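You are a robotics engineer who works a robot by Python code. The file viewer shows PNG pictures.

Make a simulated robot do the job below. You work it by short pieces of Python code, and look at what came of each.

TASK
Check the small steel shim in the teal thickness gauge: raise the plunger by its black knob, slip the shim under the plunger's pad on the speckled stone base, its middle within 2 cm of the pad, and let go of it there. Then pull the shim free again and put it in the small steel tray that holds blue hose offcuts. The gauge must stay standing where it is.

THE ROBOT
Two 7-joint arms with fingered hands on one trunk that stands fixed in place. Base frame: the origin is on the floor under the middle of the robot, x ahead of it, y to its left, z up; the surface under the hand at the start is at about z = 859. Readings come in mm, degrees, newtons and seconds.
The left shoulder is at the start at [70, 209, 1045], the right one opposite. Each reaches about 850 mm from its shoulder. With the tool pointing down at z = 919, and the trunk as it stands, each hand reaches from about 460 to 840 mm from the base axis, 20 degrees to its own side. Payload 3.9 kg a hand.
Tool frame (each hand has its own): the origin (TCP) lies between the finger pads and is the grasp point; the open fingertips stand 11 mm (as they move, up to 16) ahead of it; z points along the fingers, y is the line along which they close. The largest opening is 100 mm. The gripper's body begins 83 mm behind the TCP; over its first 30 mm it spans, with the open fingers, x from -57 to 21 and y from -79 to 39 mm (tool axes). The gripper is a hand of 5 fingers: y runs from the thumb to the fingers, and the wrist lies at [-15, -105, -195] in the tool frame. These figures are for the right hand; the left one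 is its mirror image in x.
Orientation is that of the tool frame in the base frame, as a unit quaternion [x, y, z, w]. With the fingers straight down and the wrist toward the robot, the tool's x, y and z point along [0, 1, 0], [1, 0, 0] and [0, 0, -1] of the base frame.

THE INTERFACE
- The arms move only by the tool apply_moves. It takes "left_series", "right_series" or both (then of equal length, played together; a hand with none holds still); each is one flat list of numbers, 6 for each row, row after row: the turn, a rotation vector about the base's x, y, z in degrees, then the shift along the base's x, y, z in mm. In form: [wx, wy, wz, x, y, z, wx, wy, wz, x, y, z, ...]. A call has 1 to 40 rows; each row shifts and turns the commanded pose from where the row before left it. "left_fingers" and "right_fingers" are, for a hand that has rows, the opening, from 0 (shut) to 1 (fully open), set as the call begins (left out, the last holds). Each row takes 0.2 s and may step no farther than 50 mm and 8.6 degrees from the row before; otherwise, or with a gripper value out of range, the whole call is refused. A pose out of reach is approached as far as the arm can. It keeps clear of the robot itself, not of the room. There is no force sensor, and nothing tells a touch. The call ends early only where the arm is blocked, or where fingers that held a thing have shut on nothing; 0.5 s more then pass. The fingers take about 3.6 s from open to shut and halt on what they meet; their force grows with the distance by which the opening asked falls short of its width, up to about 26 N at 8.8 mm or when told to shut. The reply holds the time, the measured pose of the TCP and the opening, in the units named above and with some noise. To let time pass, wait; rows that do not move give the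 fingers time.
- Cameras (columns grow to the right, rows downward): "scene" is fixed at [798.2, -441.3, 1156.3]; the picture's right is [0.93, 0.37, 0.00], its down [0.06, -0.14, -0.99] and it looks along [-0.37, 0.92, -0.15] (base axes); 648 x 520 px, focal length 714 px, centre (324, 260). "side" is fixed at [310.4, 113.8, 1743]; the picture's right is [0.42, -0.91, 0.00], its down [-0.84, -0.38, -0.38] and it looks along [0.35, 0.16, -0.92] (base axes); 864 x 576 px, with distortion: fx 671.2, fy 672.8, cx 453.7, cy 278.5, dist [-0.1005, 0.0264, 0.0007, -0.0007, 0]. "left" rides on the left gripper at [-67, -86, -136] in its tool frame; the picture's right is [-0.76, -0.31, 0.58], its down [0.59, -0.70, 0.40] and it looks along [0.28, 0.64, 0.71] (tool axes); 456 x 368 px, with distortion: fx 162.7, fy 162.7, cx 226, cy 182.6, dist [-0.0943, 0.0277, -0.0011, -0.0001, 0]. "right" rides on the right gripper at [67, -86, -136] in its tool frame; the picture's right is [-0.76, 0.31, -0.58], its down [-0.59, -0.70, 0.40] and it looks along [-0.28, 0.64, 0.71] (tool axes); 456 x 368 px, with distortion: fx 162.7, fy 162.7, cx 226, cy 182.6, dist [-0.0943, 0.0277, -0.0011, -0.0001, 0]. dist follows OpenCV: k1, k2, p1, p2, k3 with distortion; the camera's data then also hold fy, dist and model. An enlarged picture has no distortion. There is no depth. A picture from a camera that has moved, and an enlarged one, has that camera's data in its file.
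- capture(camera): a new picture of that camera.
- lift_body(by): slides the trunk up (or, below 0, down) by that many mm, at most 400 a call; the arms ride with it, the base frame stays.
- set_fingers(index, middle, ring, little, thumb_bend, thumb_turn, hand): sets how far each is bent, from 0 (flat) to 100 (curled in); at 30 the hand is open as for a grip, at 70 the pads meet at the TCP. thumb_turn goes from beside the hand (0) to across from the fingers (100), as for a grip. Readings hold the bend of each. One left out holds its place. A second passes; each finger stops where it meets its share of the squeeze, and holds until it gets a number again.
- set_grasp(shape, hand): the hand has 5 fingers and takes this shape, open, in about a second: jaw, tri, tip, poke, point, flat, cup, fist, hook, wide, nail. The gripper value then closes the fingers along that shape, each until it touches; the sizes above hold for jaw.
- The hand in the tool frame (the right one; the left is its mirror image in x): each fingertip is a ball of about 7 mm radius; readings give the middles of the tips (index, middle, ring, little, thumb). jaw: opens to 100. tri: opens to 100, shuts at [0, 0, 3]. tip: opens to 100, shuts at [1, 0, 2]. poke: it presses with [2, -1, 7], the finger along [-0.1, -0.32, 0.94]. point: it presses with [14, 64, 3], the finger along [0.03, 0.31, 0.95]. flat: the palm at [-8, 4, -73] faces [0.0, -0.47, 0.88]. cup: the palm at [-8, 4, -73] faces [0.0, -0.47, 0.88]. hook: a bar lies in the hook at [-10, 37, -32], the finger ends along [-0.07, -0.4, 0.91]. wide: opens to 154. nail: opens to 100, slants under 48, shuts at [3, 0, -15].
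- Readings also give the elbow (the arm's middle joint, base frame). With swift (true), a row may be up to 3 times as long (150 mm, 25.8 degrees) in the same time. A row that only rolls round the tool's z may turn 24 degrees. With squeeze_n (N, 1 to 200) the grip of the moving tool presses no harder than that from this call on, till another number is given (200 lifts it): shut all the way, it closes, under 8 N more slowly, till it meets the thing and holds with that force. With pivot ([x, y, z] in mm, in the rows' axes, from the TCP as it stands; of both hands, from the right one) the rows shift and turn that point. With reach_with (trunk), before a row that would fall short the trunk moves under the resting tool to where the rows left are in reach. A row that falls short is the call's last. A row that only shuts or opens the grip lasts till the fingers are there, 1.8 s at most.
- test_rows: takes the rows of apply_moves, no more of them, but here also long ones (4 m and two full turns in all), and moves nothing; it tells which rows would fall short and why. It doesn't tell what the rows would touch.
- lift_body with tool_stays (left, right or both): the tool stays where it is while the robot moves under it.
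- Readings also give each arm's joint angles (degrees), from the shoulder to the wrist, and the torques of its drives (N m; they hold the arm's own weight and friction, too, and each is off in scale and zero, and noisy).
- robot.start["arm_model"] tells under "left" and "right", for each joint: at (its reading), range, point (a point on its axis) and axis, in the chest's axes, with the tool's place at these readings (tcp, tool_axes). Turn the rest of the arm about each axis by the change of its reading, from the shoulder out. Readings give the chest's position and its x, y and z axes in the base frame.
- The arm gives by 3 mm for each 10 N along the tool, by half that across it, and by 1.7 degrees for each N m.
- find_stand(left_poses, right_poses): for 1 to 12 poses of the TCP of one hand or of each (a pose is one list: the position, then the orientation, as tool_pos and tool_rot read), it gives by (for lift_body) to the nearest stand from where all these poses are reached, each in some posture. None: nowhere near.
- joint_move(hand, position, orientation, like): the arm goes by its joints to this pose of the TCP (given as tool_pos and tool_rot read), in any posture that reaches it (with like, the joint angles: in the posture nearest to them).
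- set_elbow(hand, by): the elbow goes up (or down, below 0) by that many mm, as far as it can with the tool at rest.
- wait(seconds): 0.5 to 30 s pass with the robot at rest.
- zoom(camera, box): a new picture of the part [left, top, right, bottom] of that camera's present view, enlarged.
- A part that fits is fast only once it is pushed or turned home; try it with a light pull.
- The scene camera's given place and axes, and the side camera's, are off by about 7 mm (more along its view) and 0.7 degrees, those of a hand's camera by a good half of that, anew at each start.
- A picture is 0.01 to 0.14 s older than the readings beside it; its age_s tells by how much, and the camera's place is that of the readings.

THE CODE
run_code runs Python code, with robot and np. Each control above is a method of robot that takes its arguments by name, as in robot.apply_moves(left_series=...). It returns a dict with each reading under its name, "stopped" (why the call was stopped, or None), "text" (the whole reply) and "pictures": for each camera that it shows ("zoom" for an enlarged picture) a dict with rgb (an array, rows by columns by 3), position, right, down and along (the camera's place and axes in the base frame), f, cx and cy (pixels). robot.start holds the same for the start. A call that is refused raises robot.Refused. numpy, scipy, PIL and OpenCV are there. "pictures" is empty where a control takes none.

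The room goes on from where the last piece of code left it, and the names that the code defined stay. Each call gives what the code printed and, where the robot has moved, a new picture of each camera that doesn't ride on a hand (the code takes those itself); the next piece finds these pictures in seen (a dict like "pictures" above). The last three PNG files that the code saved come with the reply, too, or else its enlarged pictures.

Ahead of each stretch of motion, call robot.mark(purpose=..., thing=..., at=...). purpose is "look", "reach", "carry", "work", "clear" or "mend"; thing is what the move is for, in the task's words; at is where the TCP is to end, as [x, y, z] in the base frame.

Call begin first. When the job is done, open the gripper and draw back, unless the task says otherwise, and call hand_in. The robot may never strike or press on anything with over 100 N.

Request:
begin()

```text
The code runs in /workdir/runs/start0.
clock: 0.0
left_tool_pos: [381.8, 380.0, 1177.9]
left_tool_rot: [0.523, 0.852, 0.0, 0.0]
left_finger_gap: 99.8
left_shape: jaw
left_bend: [30.0, 30.0, 30.0, 30.0, 30.0, 98.0]
left_fingertips: [[-6.0, 55.4, -0.1], [11.1, 56.4, 3.6], [28.2, 58.5, 0.2], [43.3, 53.8, -21.2], [-0.1, -59.0, 2.4]]
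left_joint angles: [165.2, 78.6, 70.5, 108.8, -25.7, -153.4, 112.4]
left_joint torques: [7.69, -10.46, 4.92, -2.27, -0.47, -0.3, -0.05]
left_elbow: [101.6, 487.1, 1123.7]
right_tool_pos: [581.5, -0.0, 1188.9]
right_tool_rot: [0.523, 0.852, 0.0, 0.0]
right_finger_gap: 99.8
right_shape: jaw
right_bend: [30.0, 30.0, 30.0, 30.0, 30.0, 98.0]
right_fingertips: [[6.0, 55.7, -0.2], [-11.0, 57.6, 4.6], [-28.5, 56.6, -0.5], [-43.2, 53.0, -21.0], [0.2, -58.5, 2.9]]
right_joint angles: [159.1, 1.9, 30.7, 64.0, 8.0, -72.3, 19.9]
right_joint torques: [12.37, 2.25, 1.17, -8.05, -0.14, 0.41, 0.26]
right_elbow: [196.0, -201.1, 1302.1]
trunk travel left (down, up): [-686.0, 154.0]
chest position: [-0.0, 0.1, 1045.4]
chest axes: [[1.0, 0.0, 0.0], [0.0, 1.0, 0.0], [0.0, 0.0, 1.0]]
at 0 s; pictures: scene, side
```

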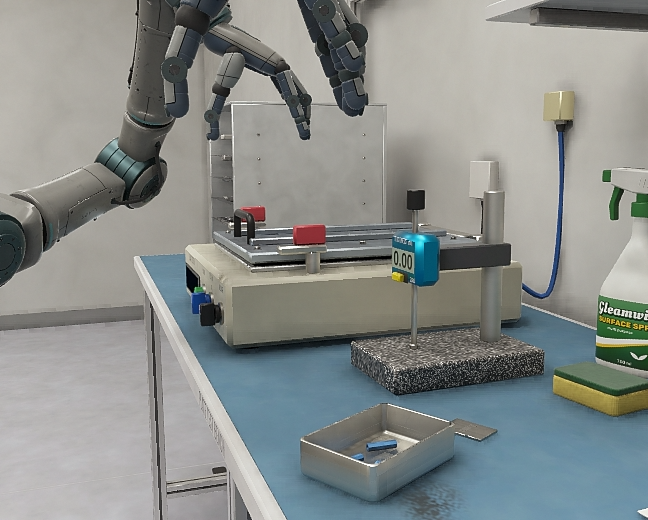

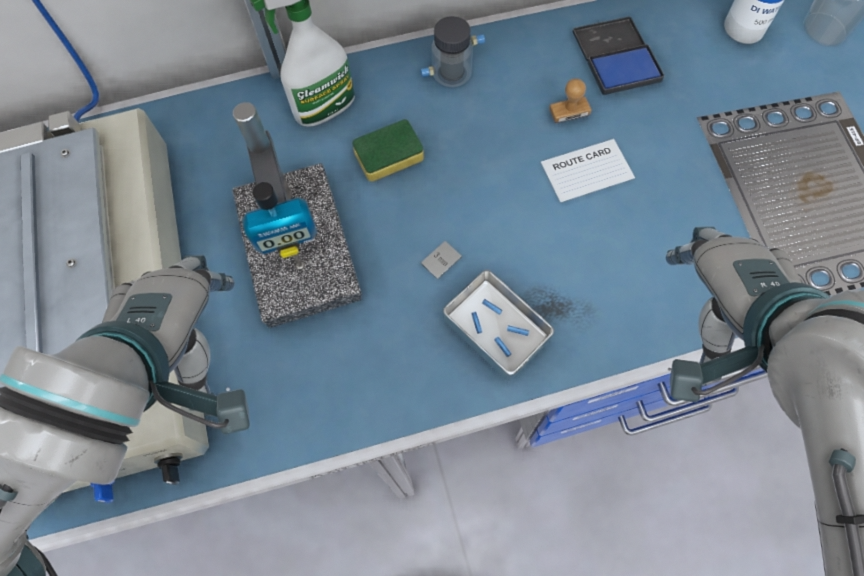

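```python
import json
from PIL import Image
print(robot.start.keys())
print(json.dumps(robot.start['arm_model'],default=lambda o:o.tolist()))
for k,v in robot.start['pictures'].items():
    print(k,{a:b for a,b in v.items() if a!='rgb'})
z1=robot.zoom(camera='scene',box=[340,170,560,400])
z2=robot.zoom(camera='side',box=[210,90,390,340])
z3=robot.zoom(camera='side',box=[400,225,490,295])
for i,z in enumerate([z1,z2,z3]):
    p=z['pictures']['zoom']; print(p['rgb'].shape,{a:b for a,b in p.items() if a!='rgb'})
```

```text
dict_keys(['stopped', 'text', 'clock', 'left_tool_pos', 'left_tool_rot', 'left_finger_gap', 'left_shape', 'left_bend', 'left_fingertips', 'left_joint angles', 'left_joint torques', 'left_elbow', 'right_tool_pos', 'right_tool_rot', 'right_finger_gap', 'right_shape', 'right_bend', 'right_fingertips', 'right_joint angles', 'right_joint torques', 'right_elbow', 'trunk travel left (down, up)', 'chest position', 'chest axes', 'pictures', 'arm_model'])
{"left": {"at": [165.22, 78.56, 70.48, 108.81, -25.68, -153.37, 112.37], "range": [[-66.0, 170.0], [-23.0, 147.0], [-147.0, 147.0], [2.0, 144.0], [-164.0, 164.0], [-164.0, 164.0], [-172.0, 172.0]], "point": [[70.0, 139.5, 0.0], [70.0, 208.7, 0.0], [74.4, 293.4, 16.6], [101.1, 485.6, 79.2], [163.2, 458.2, 168.1], [280.6, 345.3, 329.2], [310.1, 360.3, 285.3]], "axis": [[0.0, -1.0, 0.0], [-0.9669, 0.0, 0.2551], [-0.0506, -0.9801, -0.1918], [0.8278, 0.0663, -0.5571], [-0.5126, 0.4929, -0.703], [-0.988, -0.1307, -0.0827], [-0.5371, -0.2722, 0.7984]], "slides": [false, false, false, false, false, false, false], "tcp": [381.3, 379.5, 134.3], "tool_axes": [[-0.4517, 0.8922, 0.0003], [0.8922, 0.4517, 0.0004], [0.0002, 0.0004, -1.0]]}, "right": {"at": [159.06, 1.88, 30.73, 64.03, 7.99, -72.29, 19.88], "range": [[-66.0, 170.0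], [-23.0, 147.0], [-147.0, 147.0], [2.0, 144.0], [-164.0, 164.0], [-164.0, 164.0], [-172.0, 172.0]], "point": [[70.0, -139.5, 0.0], [70.0, -208.8, 0.0], [100.9, -211.6, 80.7], [196.9, -203.1, 260.3], [291.2, -162.6, 304.8], [493.6, -60.8, 338.4], [523.1, -45.8, 294.5]], "axis": [[0.0, -1.0, 0.0], [0.9339, 0.0, -0.3574], [0.3572, -0.0329, 0.9334], [-0.4671, 0.8591, 0.209], [0.8836, 0.4447, 0.1466], [0.8465, -0.4838, -0.2222], [0.5368, 0.2722, -0.7986]], "slides": [false, false, false, false, false, false, false], "tcp": [580.7, 0.2, 143.4], "tool_axes": [[-0.4521, 0.892, 0.0001], [0.892, 0.4521, 0.0001], [0.0, 0.0001, -1.0]]}}
scene {'position': array([ 798.2, -441.3, 1156.3]), 'right': array([0.9277, 0.3734, 0.    ]), 'down': array([ 0.057 , -0.1417, -0.9883]), 'along': array([-0.369 ,  0.9168, -0.1527]), 'f': 714.3, 'cx': 324.0, 'cy': 260.0, 'age_s': 0.02}
right {'position': array([ 474.6,   21.7, 1323.7]), 'right': array([ 0.6151, -0.5366,  0.5776]), 'down': array([-0.3605, -0.843 , -0.3993]), 'along': array([ 0.7012,  0.0374, -0.712 ]), 'f': 162.7, 'cx': 226.0, 'cy': 182.6, 'fy': 162.7, 'dist': array([-0.0943,  0.0277, -0.0011, -0.0001,  0.    ]), 'model': 'radial', 'age_s': 0.041}
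left {'position': array([ 333.8,  280.8, 1314.8]), 'right': array([ 0.0668, -0.8142, -0.5767]), 'down': array([-0.8936,  0.2083, -0.3977]), 'along': array([ 0.4439,  0.542 , -0.7136]), 'f': 162.7, 'cx': 226.0, 'cy': 182.6, 'fy': 162.7, 'dist': array([-0.0943,  0.0277, -0.0011, -0.0001,  0.    ]), 'model': 'radial', 'age_s': 0.037}
side {'position': array([ 310.4,  113.8, 1743. ]), 'right': array([ 0.4152, -0.9097,  0.    ]), 'down': array([-0.8405, -0.3836, -0.3827]), 'along': array([ 0.3481,  0.1589, -0.9239]), 'f': 671.2, 'cx': 453.7, 'cy': 278.5, 'fy': 672.8, 'dist': array([-0.1005,  0.0264,  0.0007, -0.0007,  0.    ]), 'model': 'radial', 'age_s': 0.046}
(520, 648, 3) {'position': array([ 798.2, -441.3, 1156.3]), 'right': array([0.9277, 0.3734, 0.    ]), 'down': array([ 0.057 , -0.1417, -0.9883]), 'along': array([-0.369 ,  0.9168, -0.1527]), 'f': 1615.0, 'cx': 39.1, 'cy': 203.5, 'age_s': 0.02}
(576, 864, 3) {'position': array([ 310.4,  113.8, 1743. ]), 'right': array([ 0.4152, -0.9097,  0.    ]), 'down': array([-0.8405, -0.3836, -0.3827]), 'along': array([ 0.3481,  0.1589, -0.9239]), 'f': 1520.9, 'cx': 786.1, 'cy': 435.2, 'age_s': 0.046}
(576, 864, 3) {'position': array([ 310.4,  113.8, 1743. ]), 'right': array([ 0.4152, -0.9097,  0.    ]), 'down': array([-0.8405, -0.3836, -0.3827]), 'along': array([ 0.3481,  0.1589, -0.9239]), 'f': 5531.1, 'cx': 503.3, 'cy': 440.4, 'age_s': 0.046}
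at 0 s; pictures: 002_zoom.png, 003_zoom.png, 004_zoom.png
```

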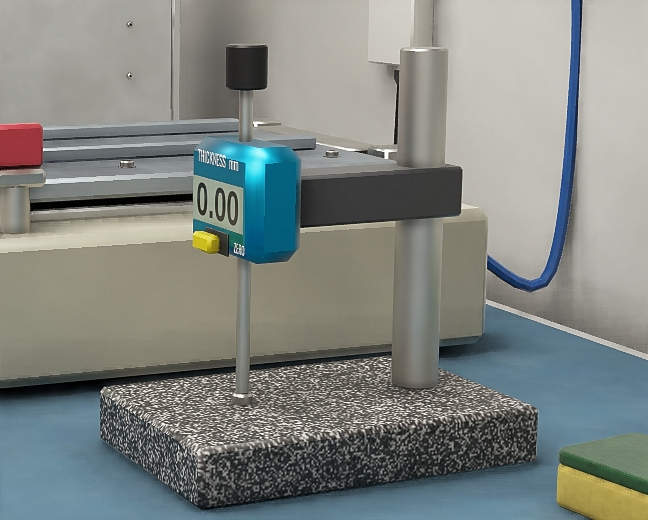

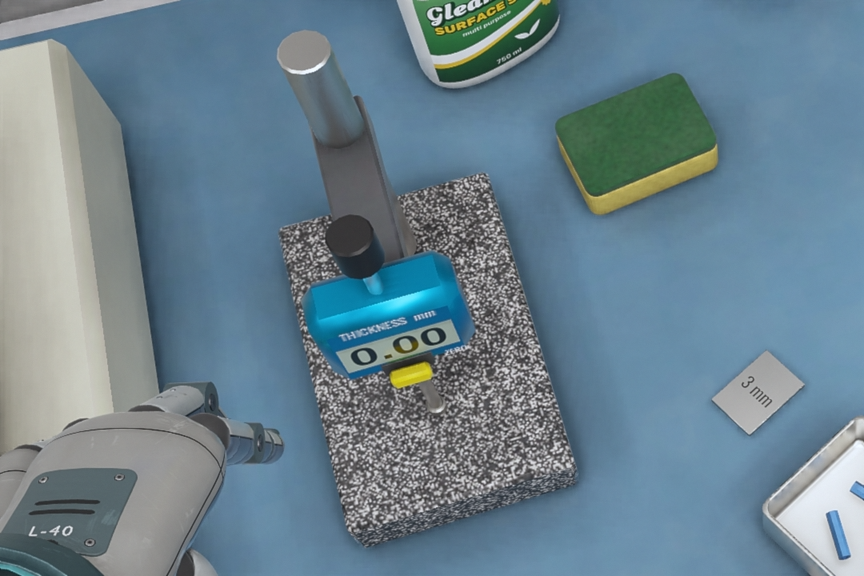

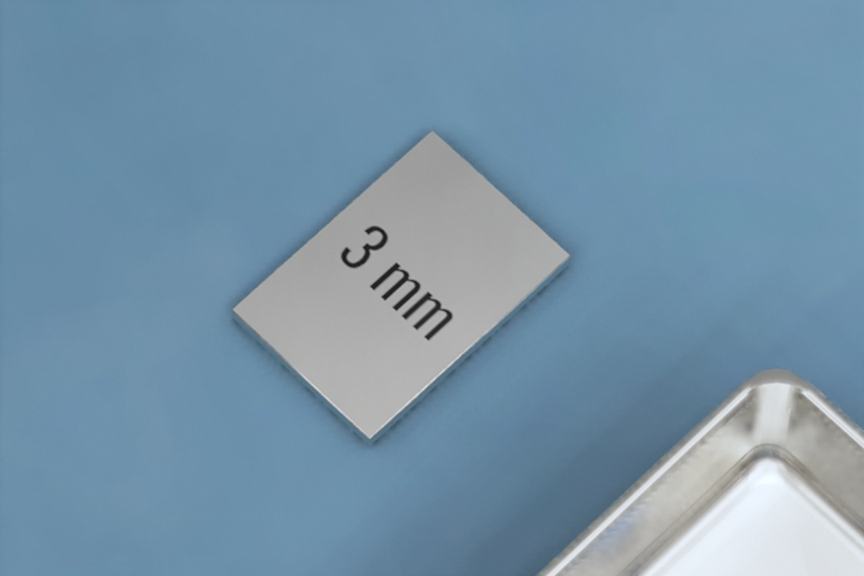

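```python
Z={'g_sc':z1['pictures']['zoom'],'g_sd':z2['pictures']['zoom'],'s_sd':z3['pictures']['zoom']}
Z['s_sc']=robot.zoom(camera='scene',box=[420,385,528,472])['pictures']['zoom']
Image.fromarray(Z['s_sc']['rgb']).save('a.png')
L0=robot.capture(camera='left')['pictures']['left']
R0=robot.capture(camera='right')['pictures']['right']
Image.fromarray(L0['rgb']).resize((1368,1104),Image.LANCZOS).save('l.png')
Image.fromarray(R0['rgb']).resize((1368,1104),Image.LANCZOS).save('r.png')
```

```text
at 0 s; pictures: a.png, l.png, r.png
```

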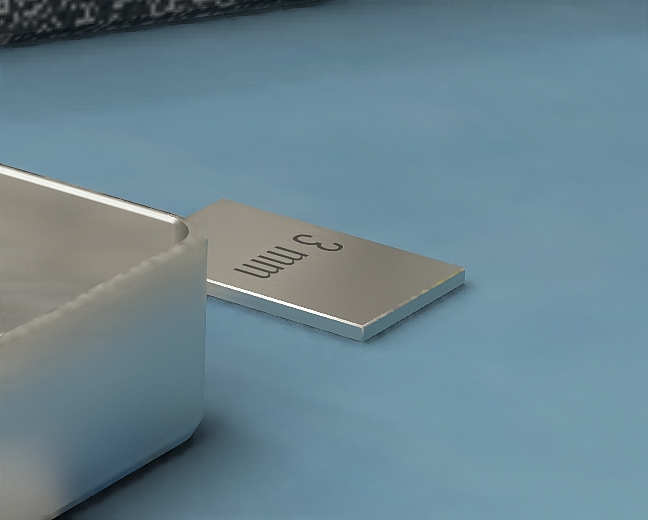

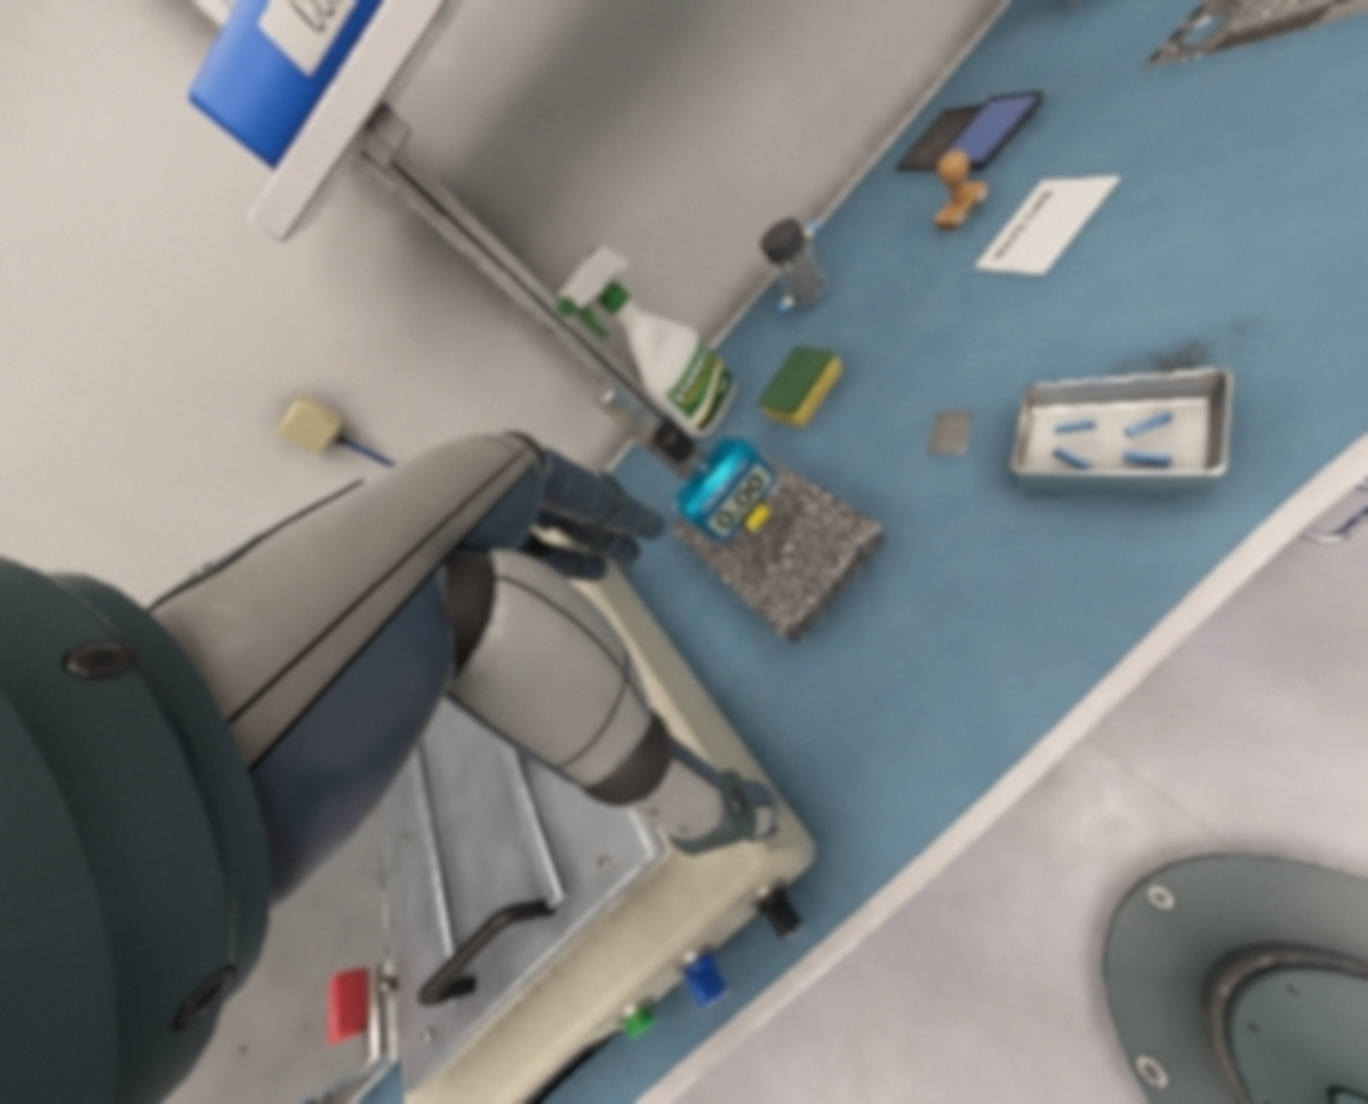

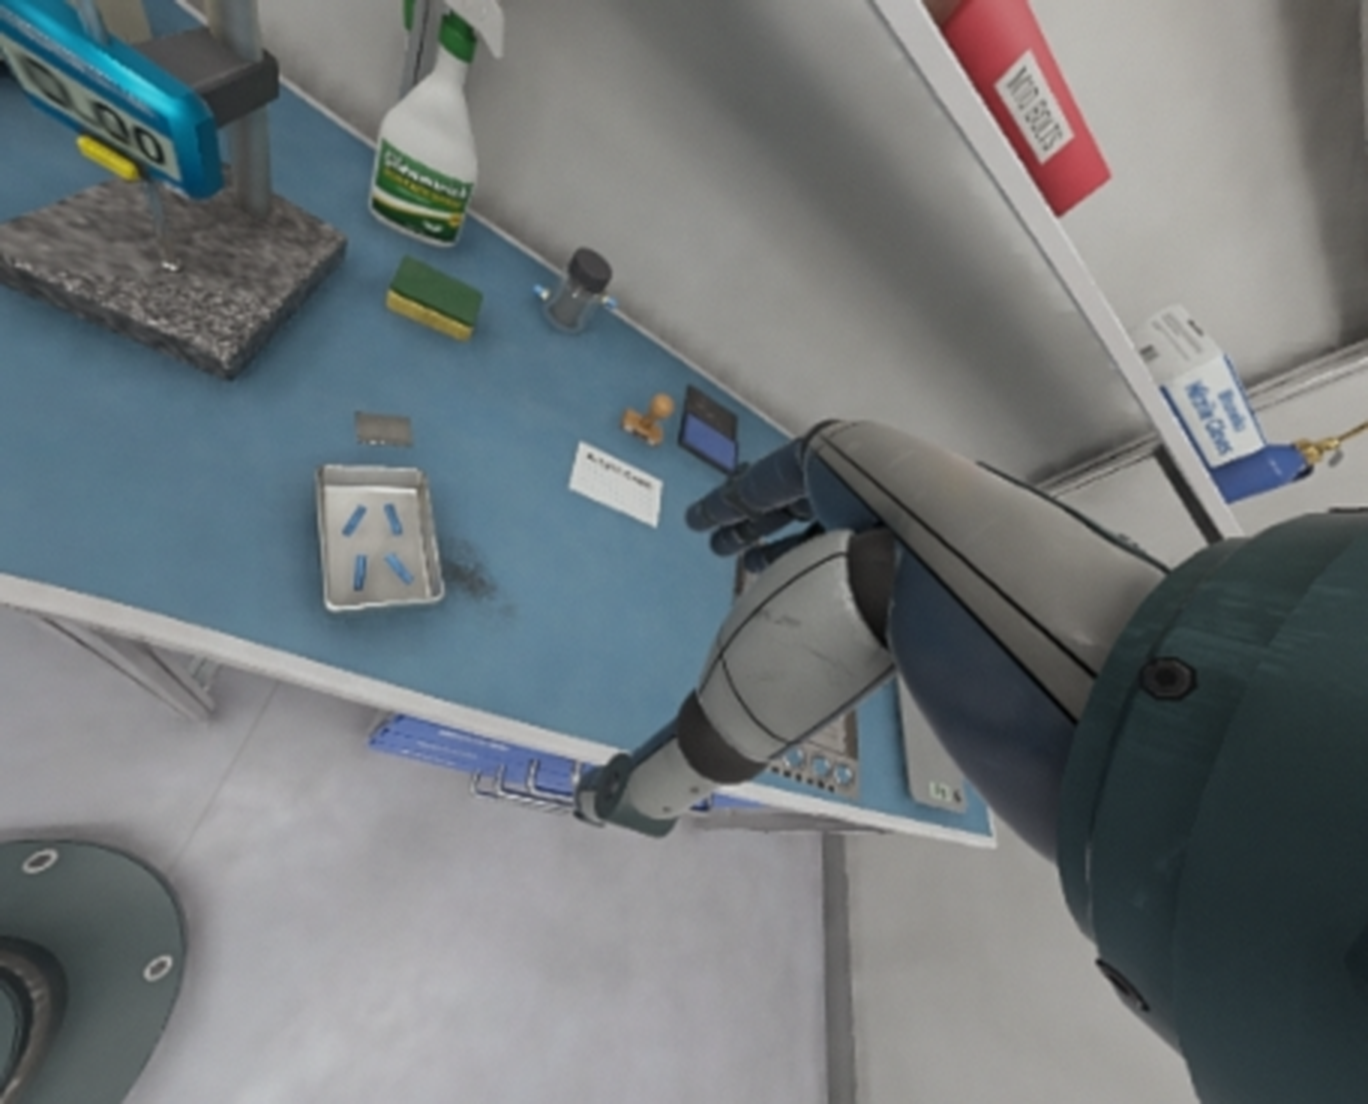

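```python
import cv2
from scipy.spatial.transform import Rotation as Rot
np.set_printoptions(precision=1,suppress=True)
def ray(p,u,v):
    fy=p.get('fy',p['f'])
    if p.get('dist') is not None:
        K=np.array([[p['f'],0,p['cx']],[0,fy,p['cy']],[0,0,1]])
        x,y=cv2.undistortPointsIter(np.array([[[u,v]]],float),K,np.array(p['dist']),None,None,(3,100,1e-9))[0,0]
    else:
        x,y=(u-p['cx'])/p['f'],(v-p['cy'])/fy
    d=p['along']+x*p['right']+y*p['down']
    return np.array(p['position'],float),d/np.linalg.norm(d)
def onz(p,u,v,z):
    o,d=ray(p,u,v); return o+d*(z-o[2])/d[2]
def tri(*obs):
    A=np.zeros((3,3));b=np.zeros(3);rs=[ray(*o) for o in obs]
    for o,d in rs:
        M=np.eye(3)-np.outer(d,d);A+=M;b+=M@o
    X=np.linalg.solve(A,b)
    return X,np.array([np.linalg.norm(np.cross(X-o,d)) for o,d in rs])
def proj(p,X):
    X=np.atleast_2d(X)-p['position']
    z=X@p['along'];x=X@p['right']/z;y=X@p['down']/z
    if p.get('dist') is not None:
        k1,k2,p1,p2,k3=p['dist'];r=x*x+y*y;c=1+k1*r+k2*r*r
        x,y=x*c+2*p1*x*y+p2*(r+2*x*x),y*c+p1*(r+2*y*y)+2*p2*x*y
    return np.c_[p['cx']+p['f']*x,p['cy']+p.get('fy',p['f'])*y]
print('knob top',tri((Z['g_sc'],247,45),(Z['g_sd'],349.5,235.5)))
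print('col top',tri((Z['g_sc'],424,48),(Z['g_sd'],304,51)))
print('pad',tri((Z['g_sc'],242,399),(Z['g_sd'],435,405)))
print('stone FR',tri((Z['g_sc'],200,451),(Z['g_sd'],577,467)))
print('stone FL',tri((Z['g_sc'],101,388),(Z['g_sd'],352,534)))
print('stone BR',tri((Z['g_sc'],538,406),(Z['g_sd'],487,173)))
print('shim near',tri((Z['s_sc'],363,326),(Z['s_sd'],570,255)))
print('shim right',tri((Z['s_sc'],465,268),(Z['s_sd'],433,130)))
print('shim far',tri((Z['s_sc'],224,198),(Z['s_sd'],233,309)))
for uv in [(570,255),(433,130),(233,309),(369,438)]: print(onz(Z['s_sd'],*uv,862))
Z['g_r']=robot.zoom(camera='right',box=[0,40,150,160])['pictures']['zoom']
Z['s_r']=robot.zoom(camera='right',box=[90,120,190,210])['pictures']['zoom']
Z['g_l']=robot.zoom(camera='left',box=[195,115,330,220])['pictures']['zoom']
for k in ['g_r','s_r','g_l']: Image.fromarray(Z[k]['rgb']).resize((912,736),Image.LANCZOS).save(k+'.png')
```

```text
knob top (array([ 561.2,  459.2, 1103.9]), array([2.5, 2.5]))
col top (array([ 647.8,  539. , 1099.2]), array([3.3, 3.3]))
pad (array([561.4, 463.4, 895. ]), array([2.2, 2.2]))
stone FR (array([563.1, 367.4, 891.1]), array([2.9, 2.9]))
stone FL (array([470.2, 468.9, 890.8]), array([2.8, 2.8]))
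stone BR (array([723.2, 516.2, 892.6]), array([4.6, 4.6]))
shim near (array([683.7, 271. , 858.1]), array([2.8, 2.8]))
shim right (array([696. , 303.2, 858.2]), array([3.1, 3.1]))
shim far (array([649.4, 320.4, 858.6]), array([2.8, 2.8]))
[679.1 269.3 862. ]
[691.1 301.2 862. ]
[645.3 318.4 862. ]
[633.1 286.6 862. ]
at 0 s; pictures: g_r.png, s_r.png, g_l.png
```

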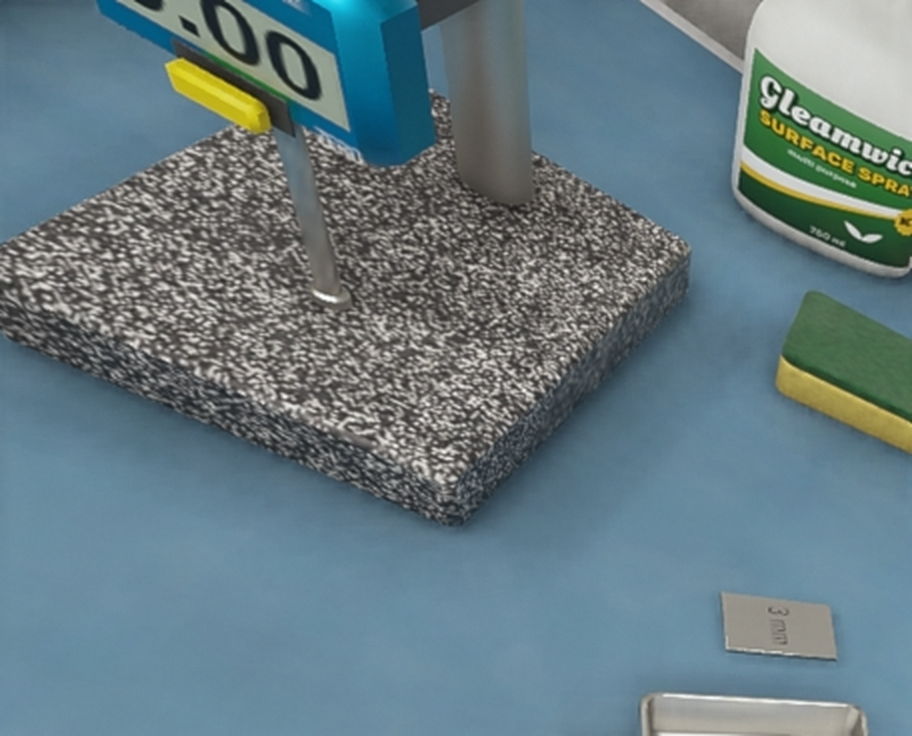

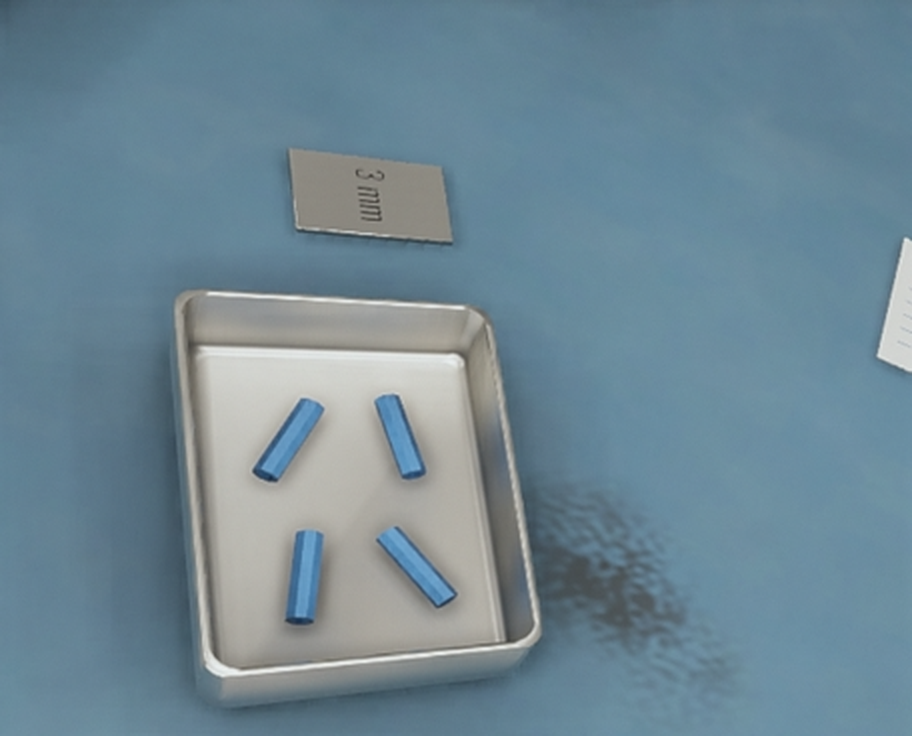

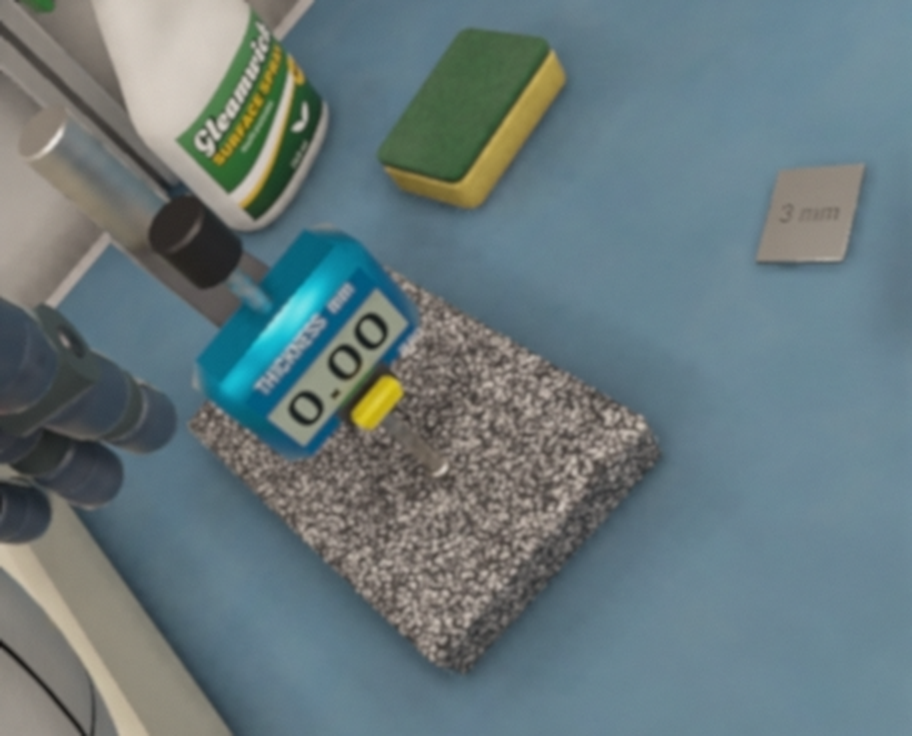

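```python
S0=robot.start
def tips(s,h):
    R=Rot.from_quat(s[h+'_tool_rot']).as_matrix()
    return np.array(s[h+'_tool_pos'])+np.array(s[h+'_fingertips'])@R.T
from PIL import ImageDraw
def show(p,name,pts=None,rad=None,sc=1,lines=None):
    im=Image.fromarray(p['rgb']); im=im.resize((int(im.width*sc),int(im.height*sc)),Image.LANCZOS); d=ImageDraw.Draw(im)
    if pts is not None:
        for X in np.atleast_2d(pts):
            u,v=(proj(p,X)[0]+0.5)*sc-0.5
            d.ellipse([u-1.5,v-1.5,u+1.5,v+1.5],fill='red')
            if rad:
                r=rad*p['f']/((X-p['position'])@p['along'])*sc
                d.ellipse([u-r,v-r,u+r,v+r],outline='yellow')
    if lines is not None:
        for L in lines:
            uv=(proj(p,np.array(L))+0.5)*sc-0.5; d.line([tuple(a) for a in uv],fill='lime')
    im.save(name)
Z['t_sc']=robot.zoom(camera='scene',box=[150,20,390,160])['pictures']['zoom']
Z['tl_sd']=robot.zoom(camera='side',box=[130,240,280,400])['pictures']['zoom']
Z['tr_sd']=robot.zoom(camera='side',box=[640,215,790,375])['pictures']['zoom']
T=np.r_[tips(S0,'left'),tips(S0,'right')]
print(T)
show(Z['t_sc'],'a.png',T,7,2);show(Z['tl_sd'],'b.png',T,7,1.5);show(Z['tr_sd'],'c.png',T,7,1.5)
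```

```text
[[ 433.9  399.7 1178. ]
 [ 427.1  415.4 1174.3]
 [ 421.2  431.6 1177.7]
 [ 410.2  443.  1199.1]
 [ 329.2  353.2 1175.5]
 [ 628.5   30.6 1189.1]
 [ 637.8   16.3 1184.3]
 [ 644.9    0.2 1189.4]
 [ 648.3  -14.5 1209.9]
 [ 529.2  -26.3 1186. ]]
at 0 s; pictures: a.png, b.png, c.png
```

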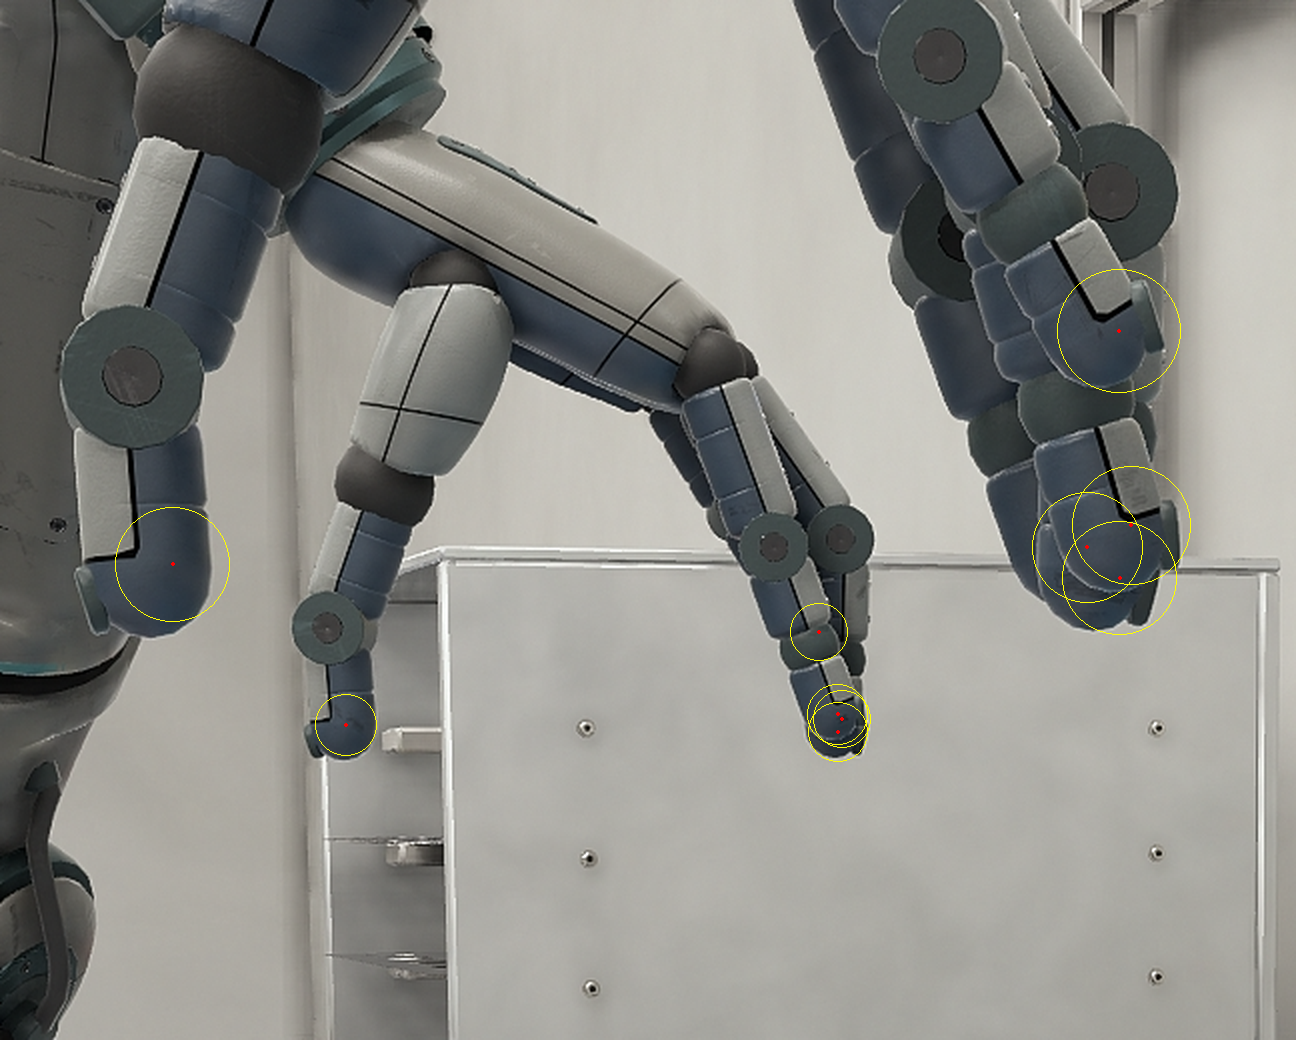

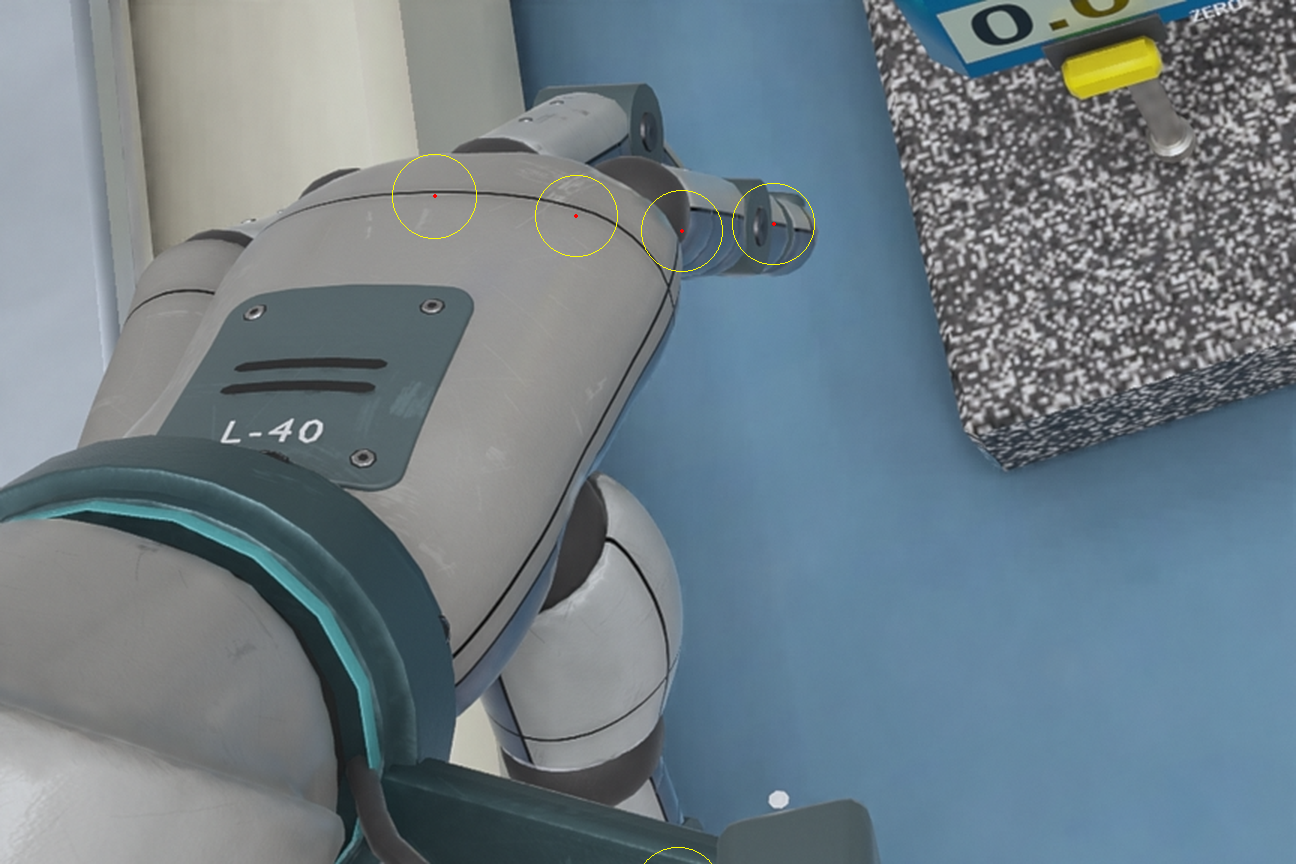

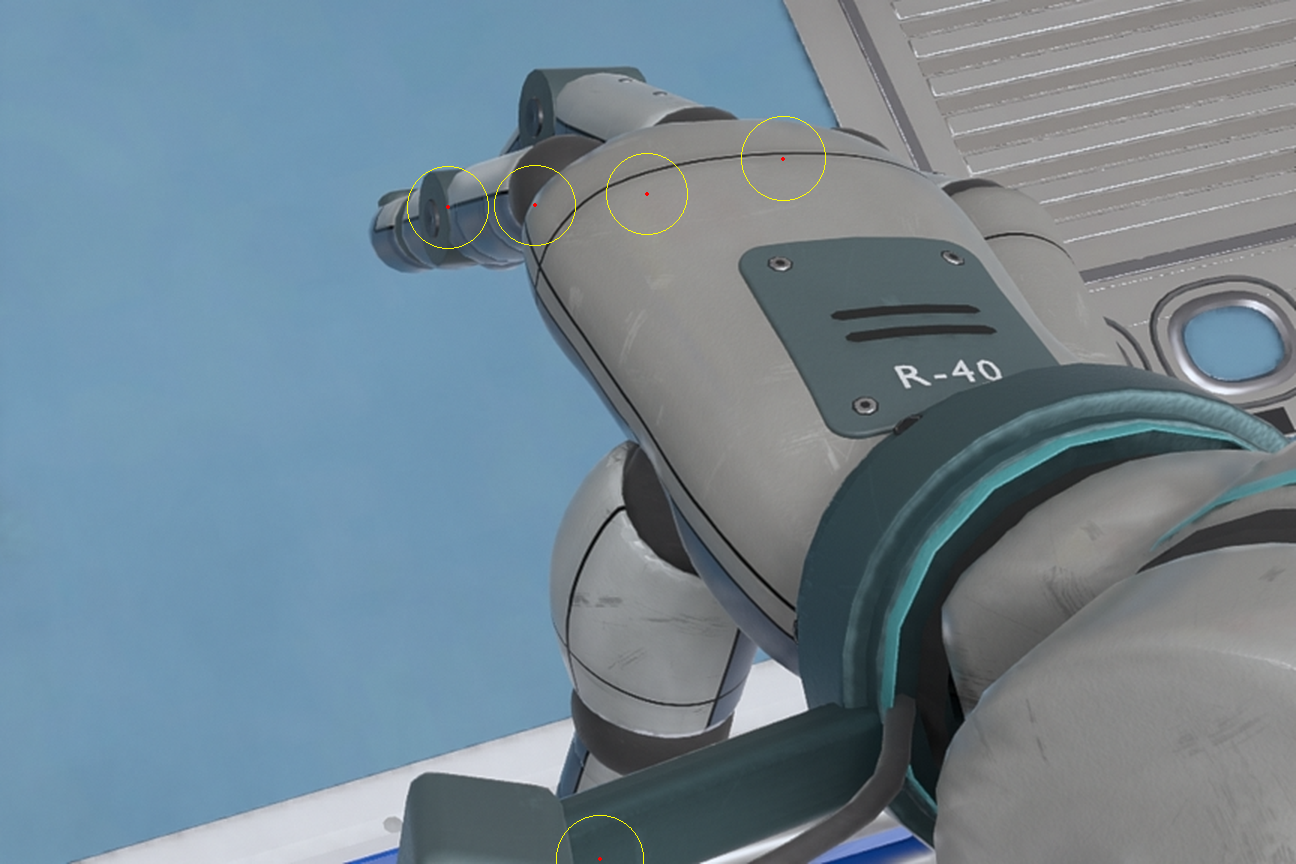

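```python
Z['c_sd']=robot.zoom(camera='side',box=[520,0,700,215])['pictures']['zoom']
Z['c_r']=robot.zoom(camera='right',box=[180,120,256,190])['pictures']['zoom']
Z['c_l']=robot.zoom(camera='left',box=[290,22,385,100])['pictures']['zoom']
show(Z['c_sd'],'a.png');show(Z['c_r'],'b.png',T[5:],7,2);show(Z['c_l'],'c.png',sc=2)
```

```text
at 0 s; pictures: a.png, b.png, c.png
```

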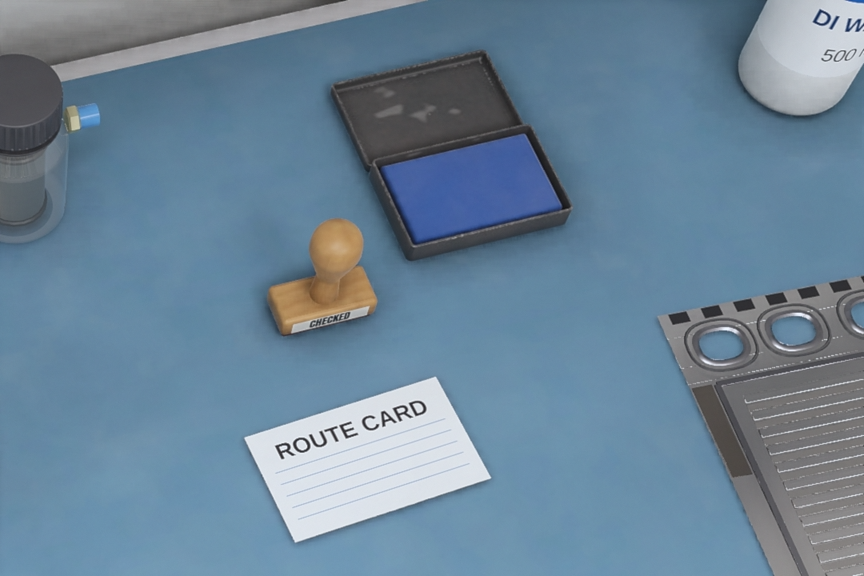

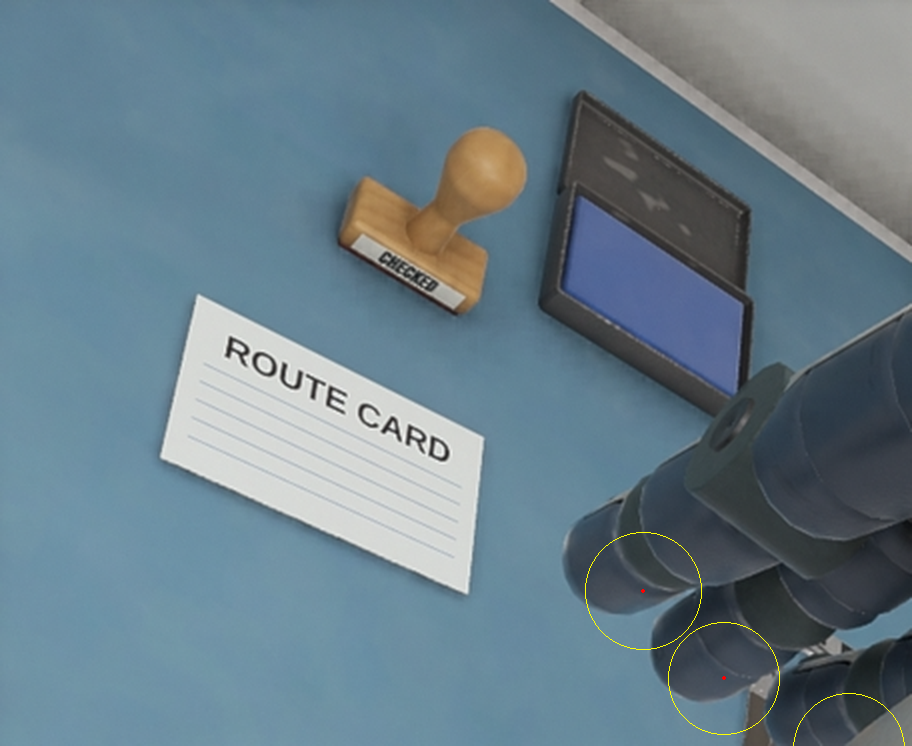

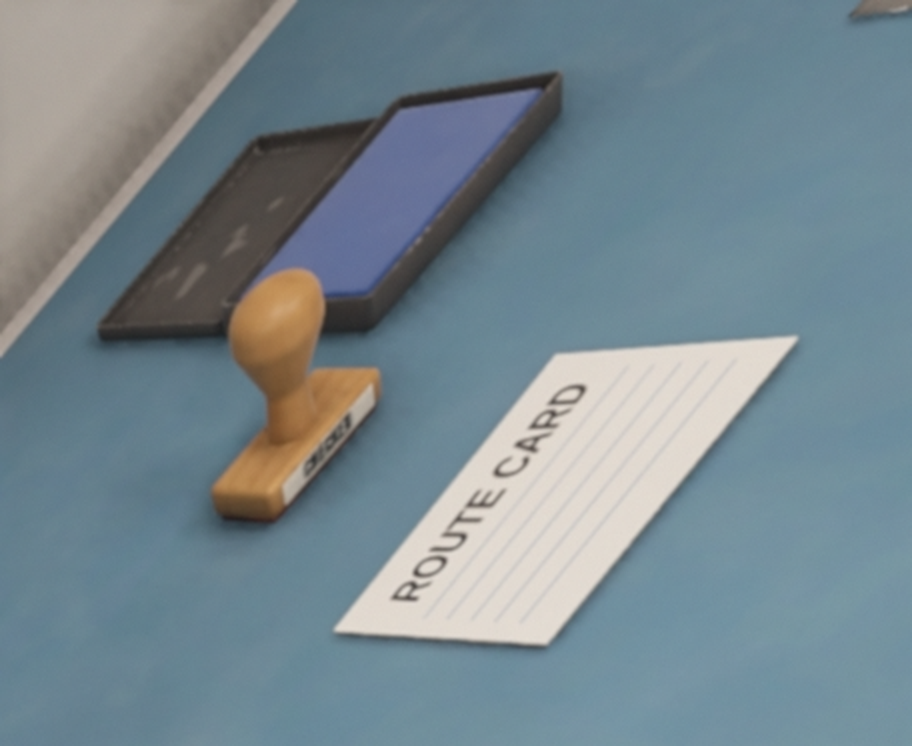

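```python
Z['h_sc']=robot.zoom(camera='scene',box=[360,183,485,295])['pictures']['zoom']
Z['p_sc']=robot.zoom(camera='scene',box=[345,310,460,400])['pictures']['zoom']
Z['h_sd']=robot.zoom(camera='side',box=[225,175,345,280])['pictures']['zoom']
show(Z['h_sc'],'a.png',sc=2);show(Z['p_sc'],'b.png',sc=2);show(Z['h_sd'],'c.png',sc=1.5)
```

```text
at 0 s; pictures: a.png, b.png, c.png
```

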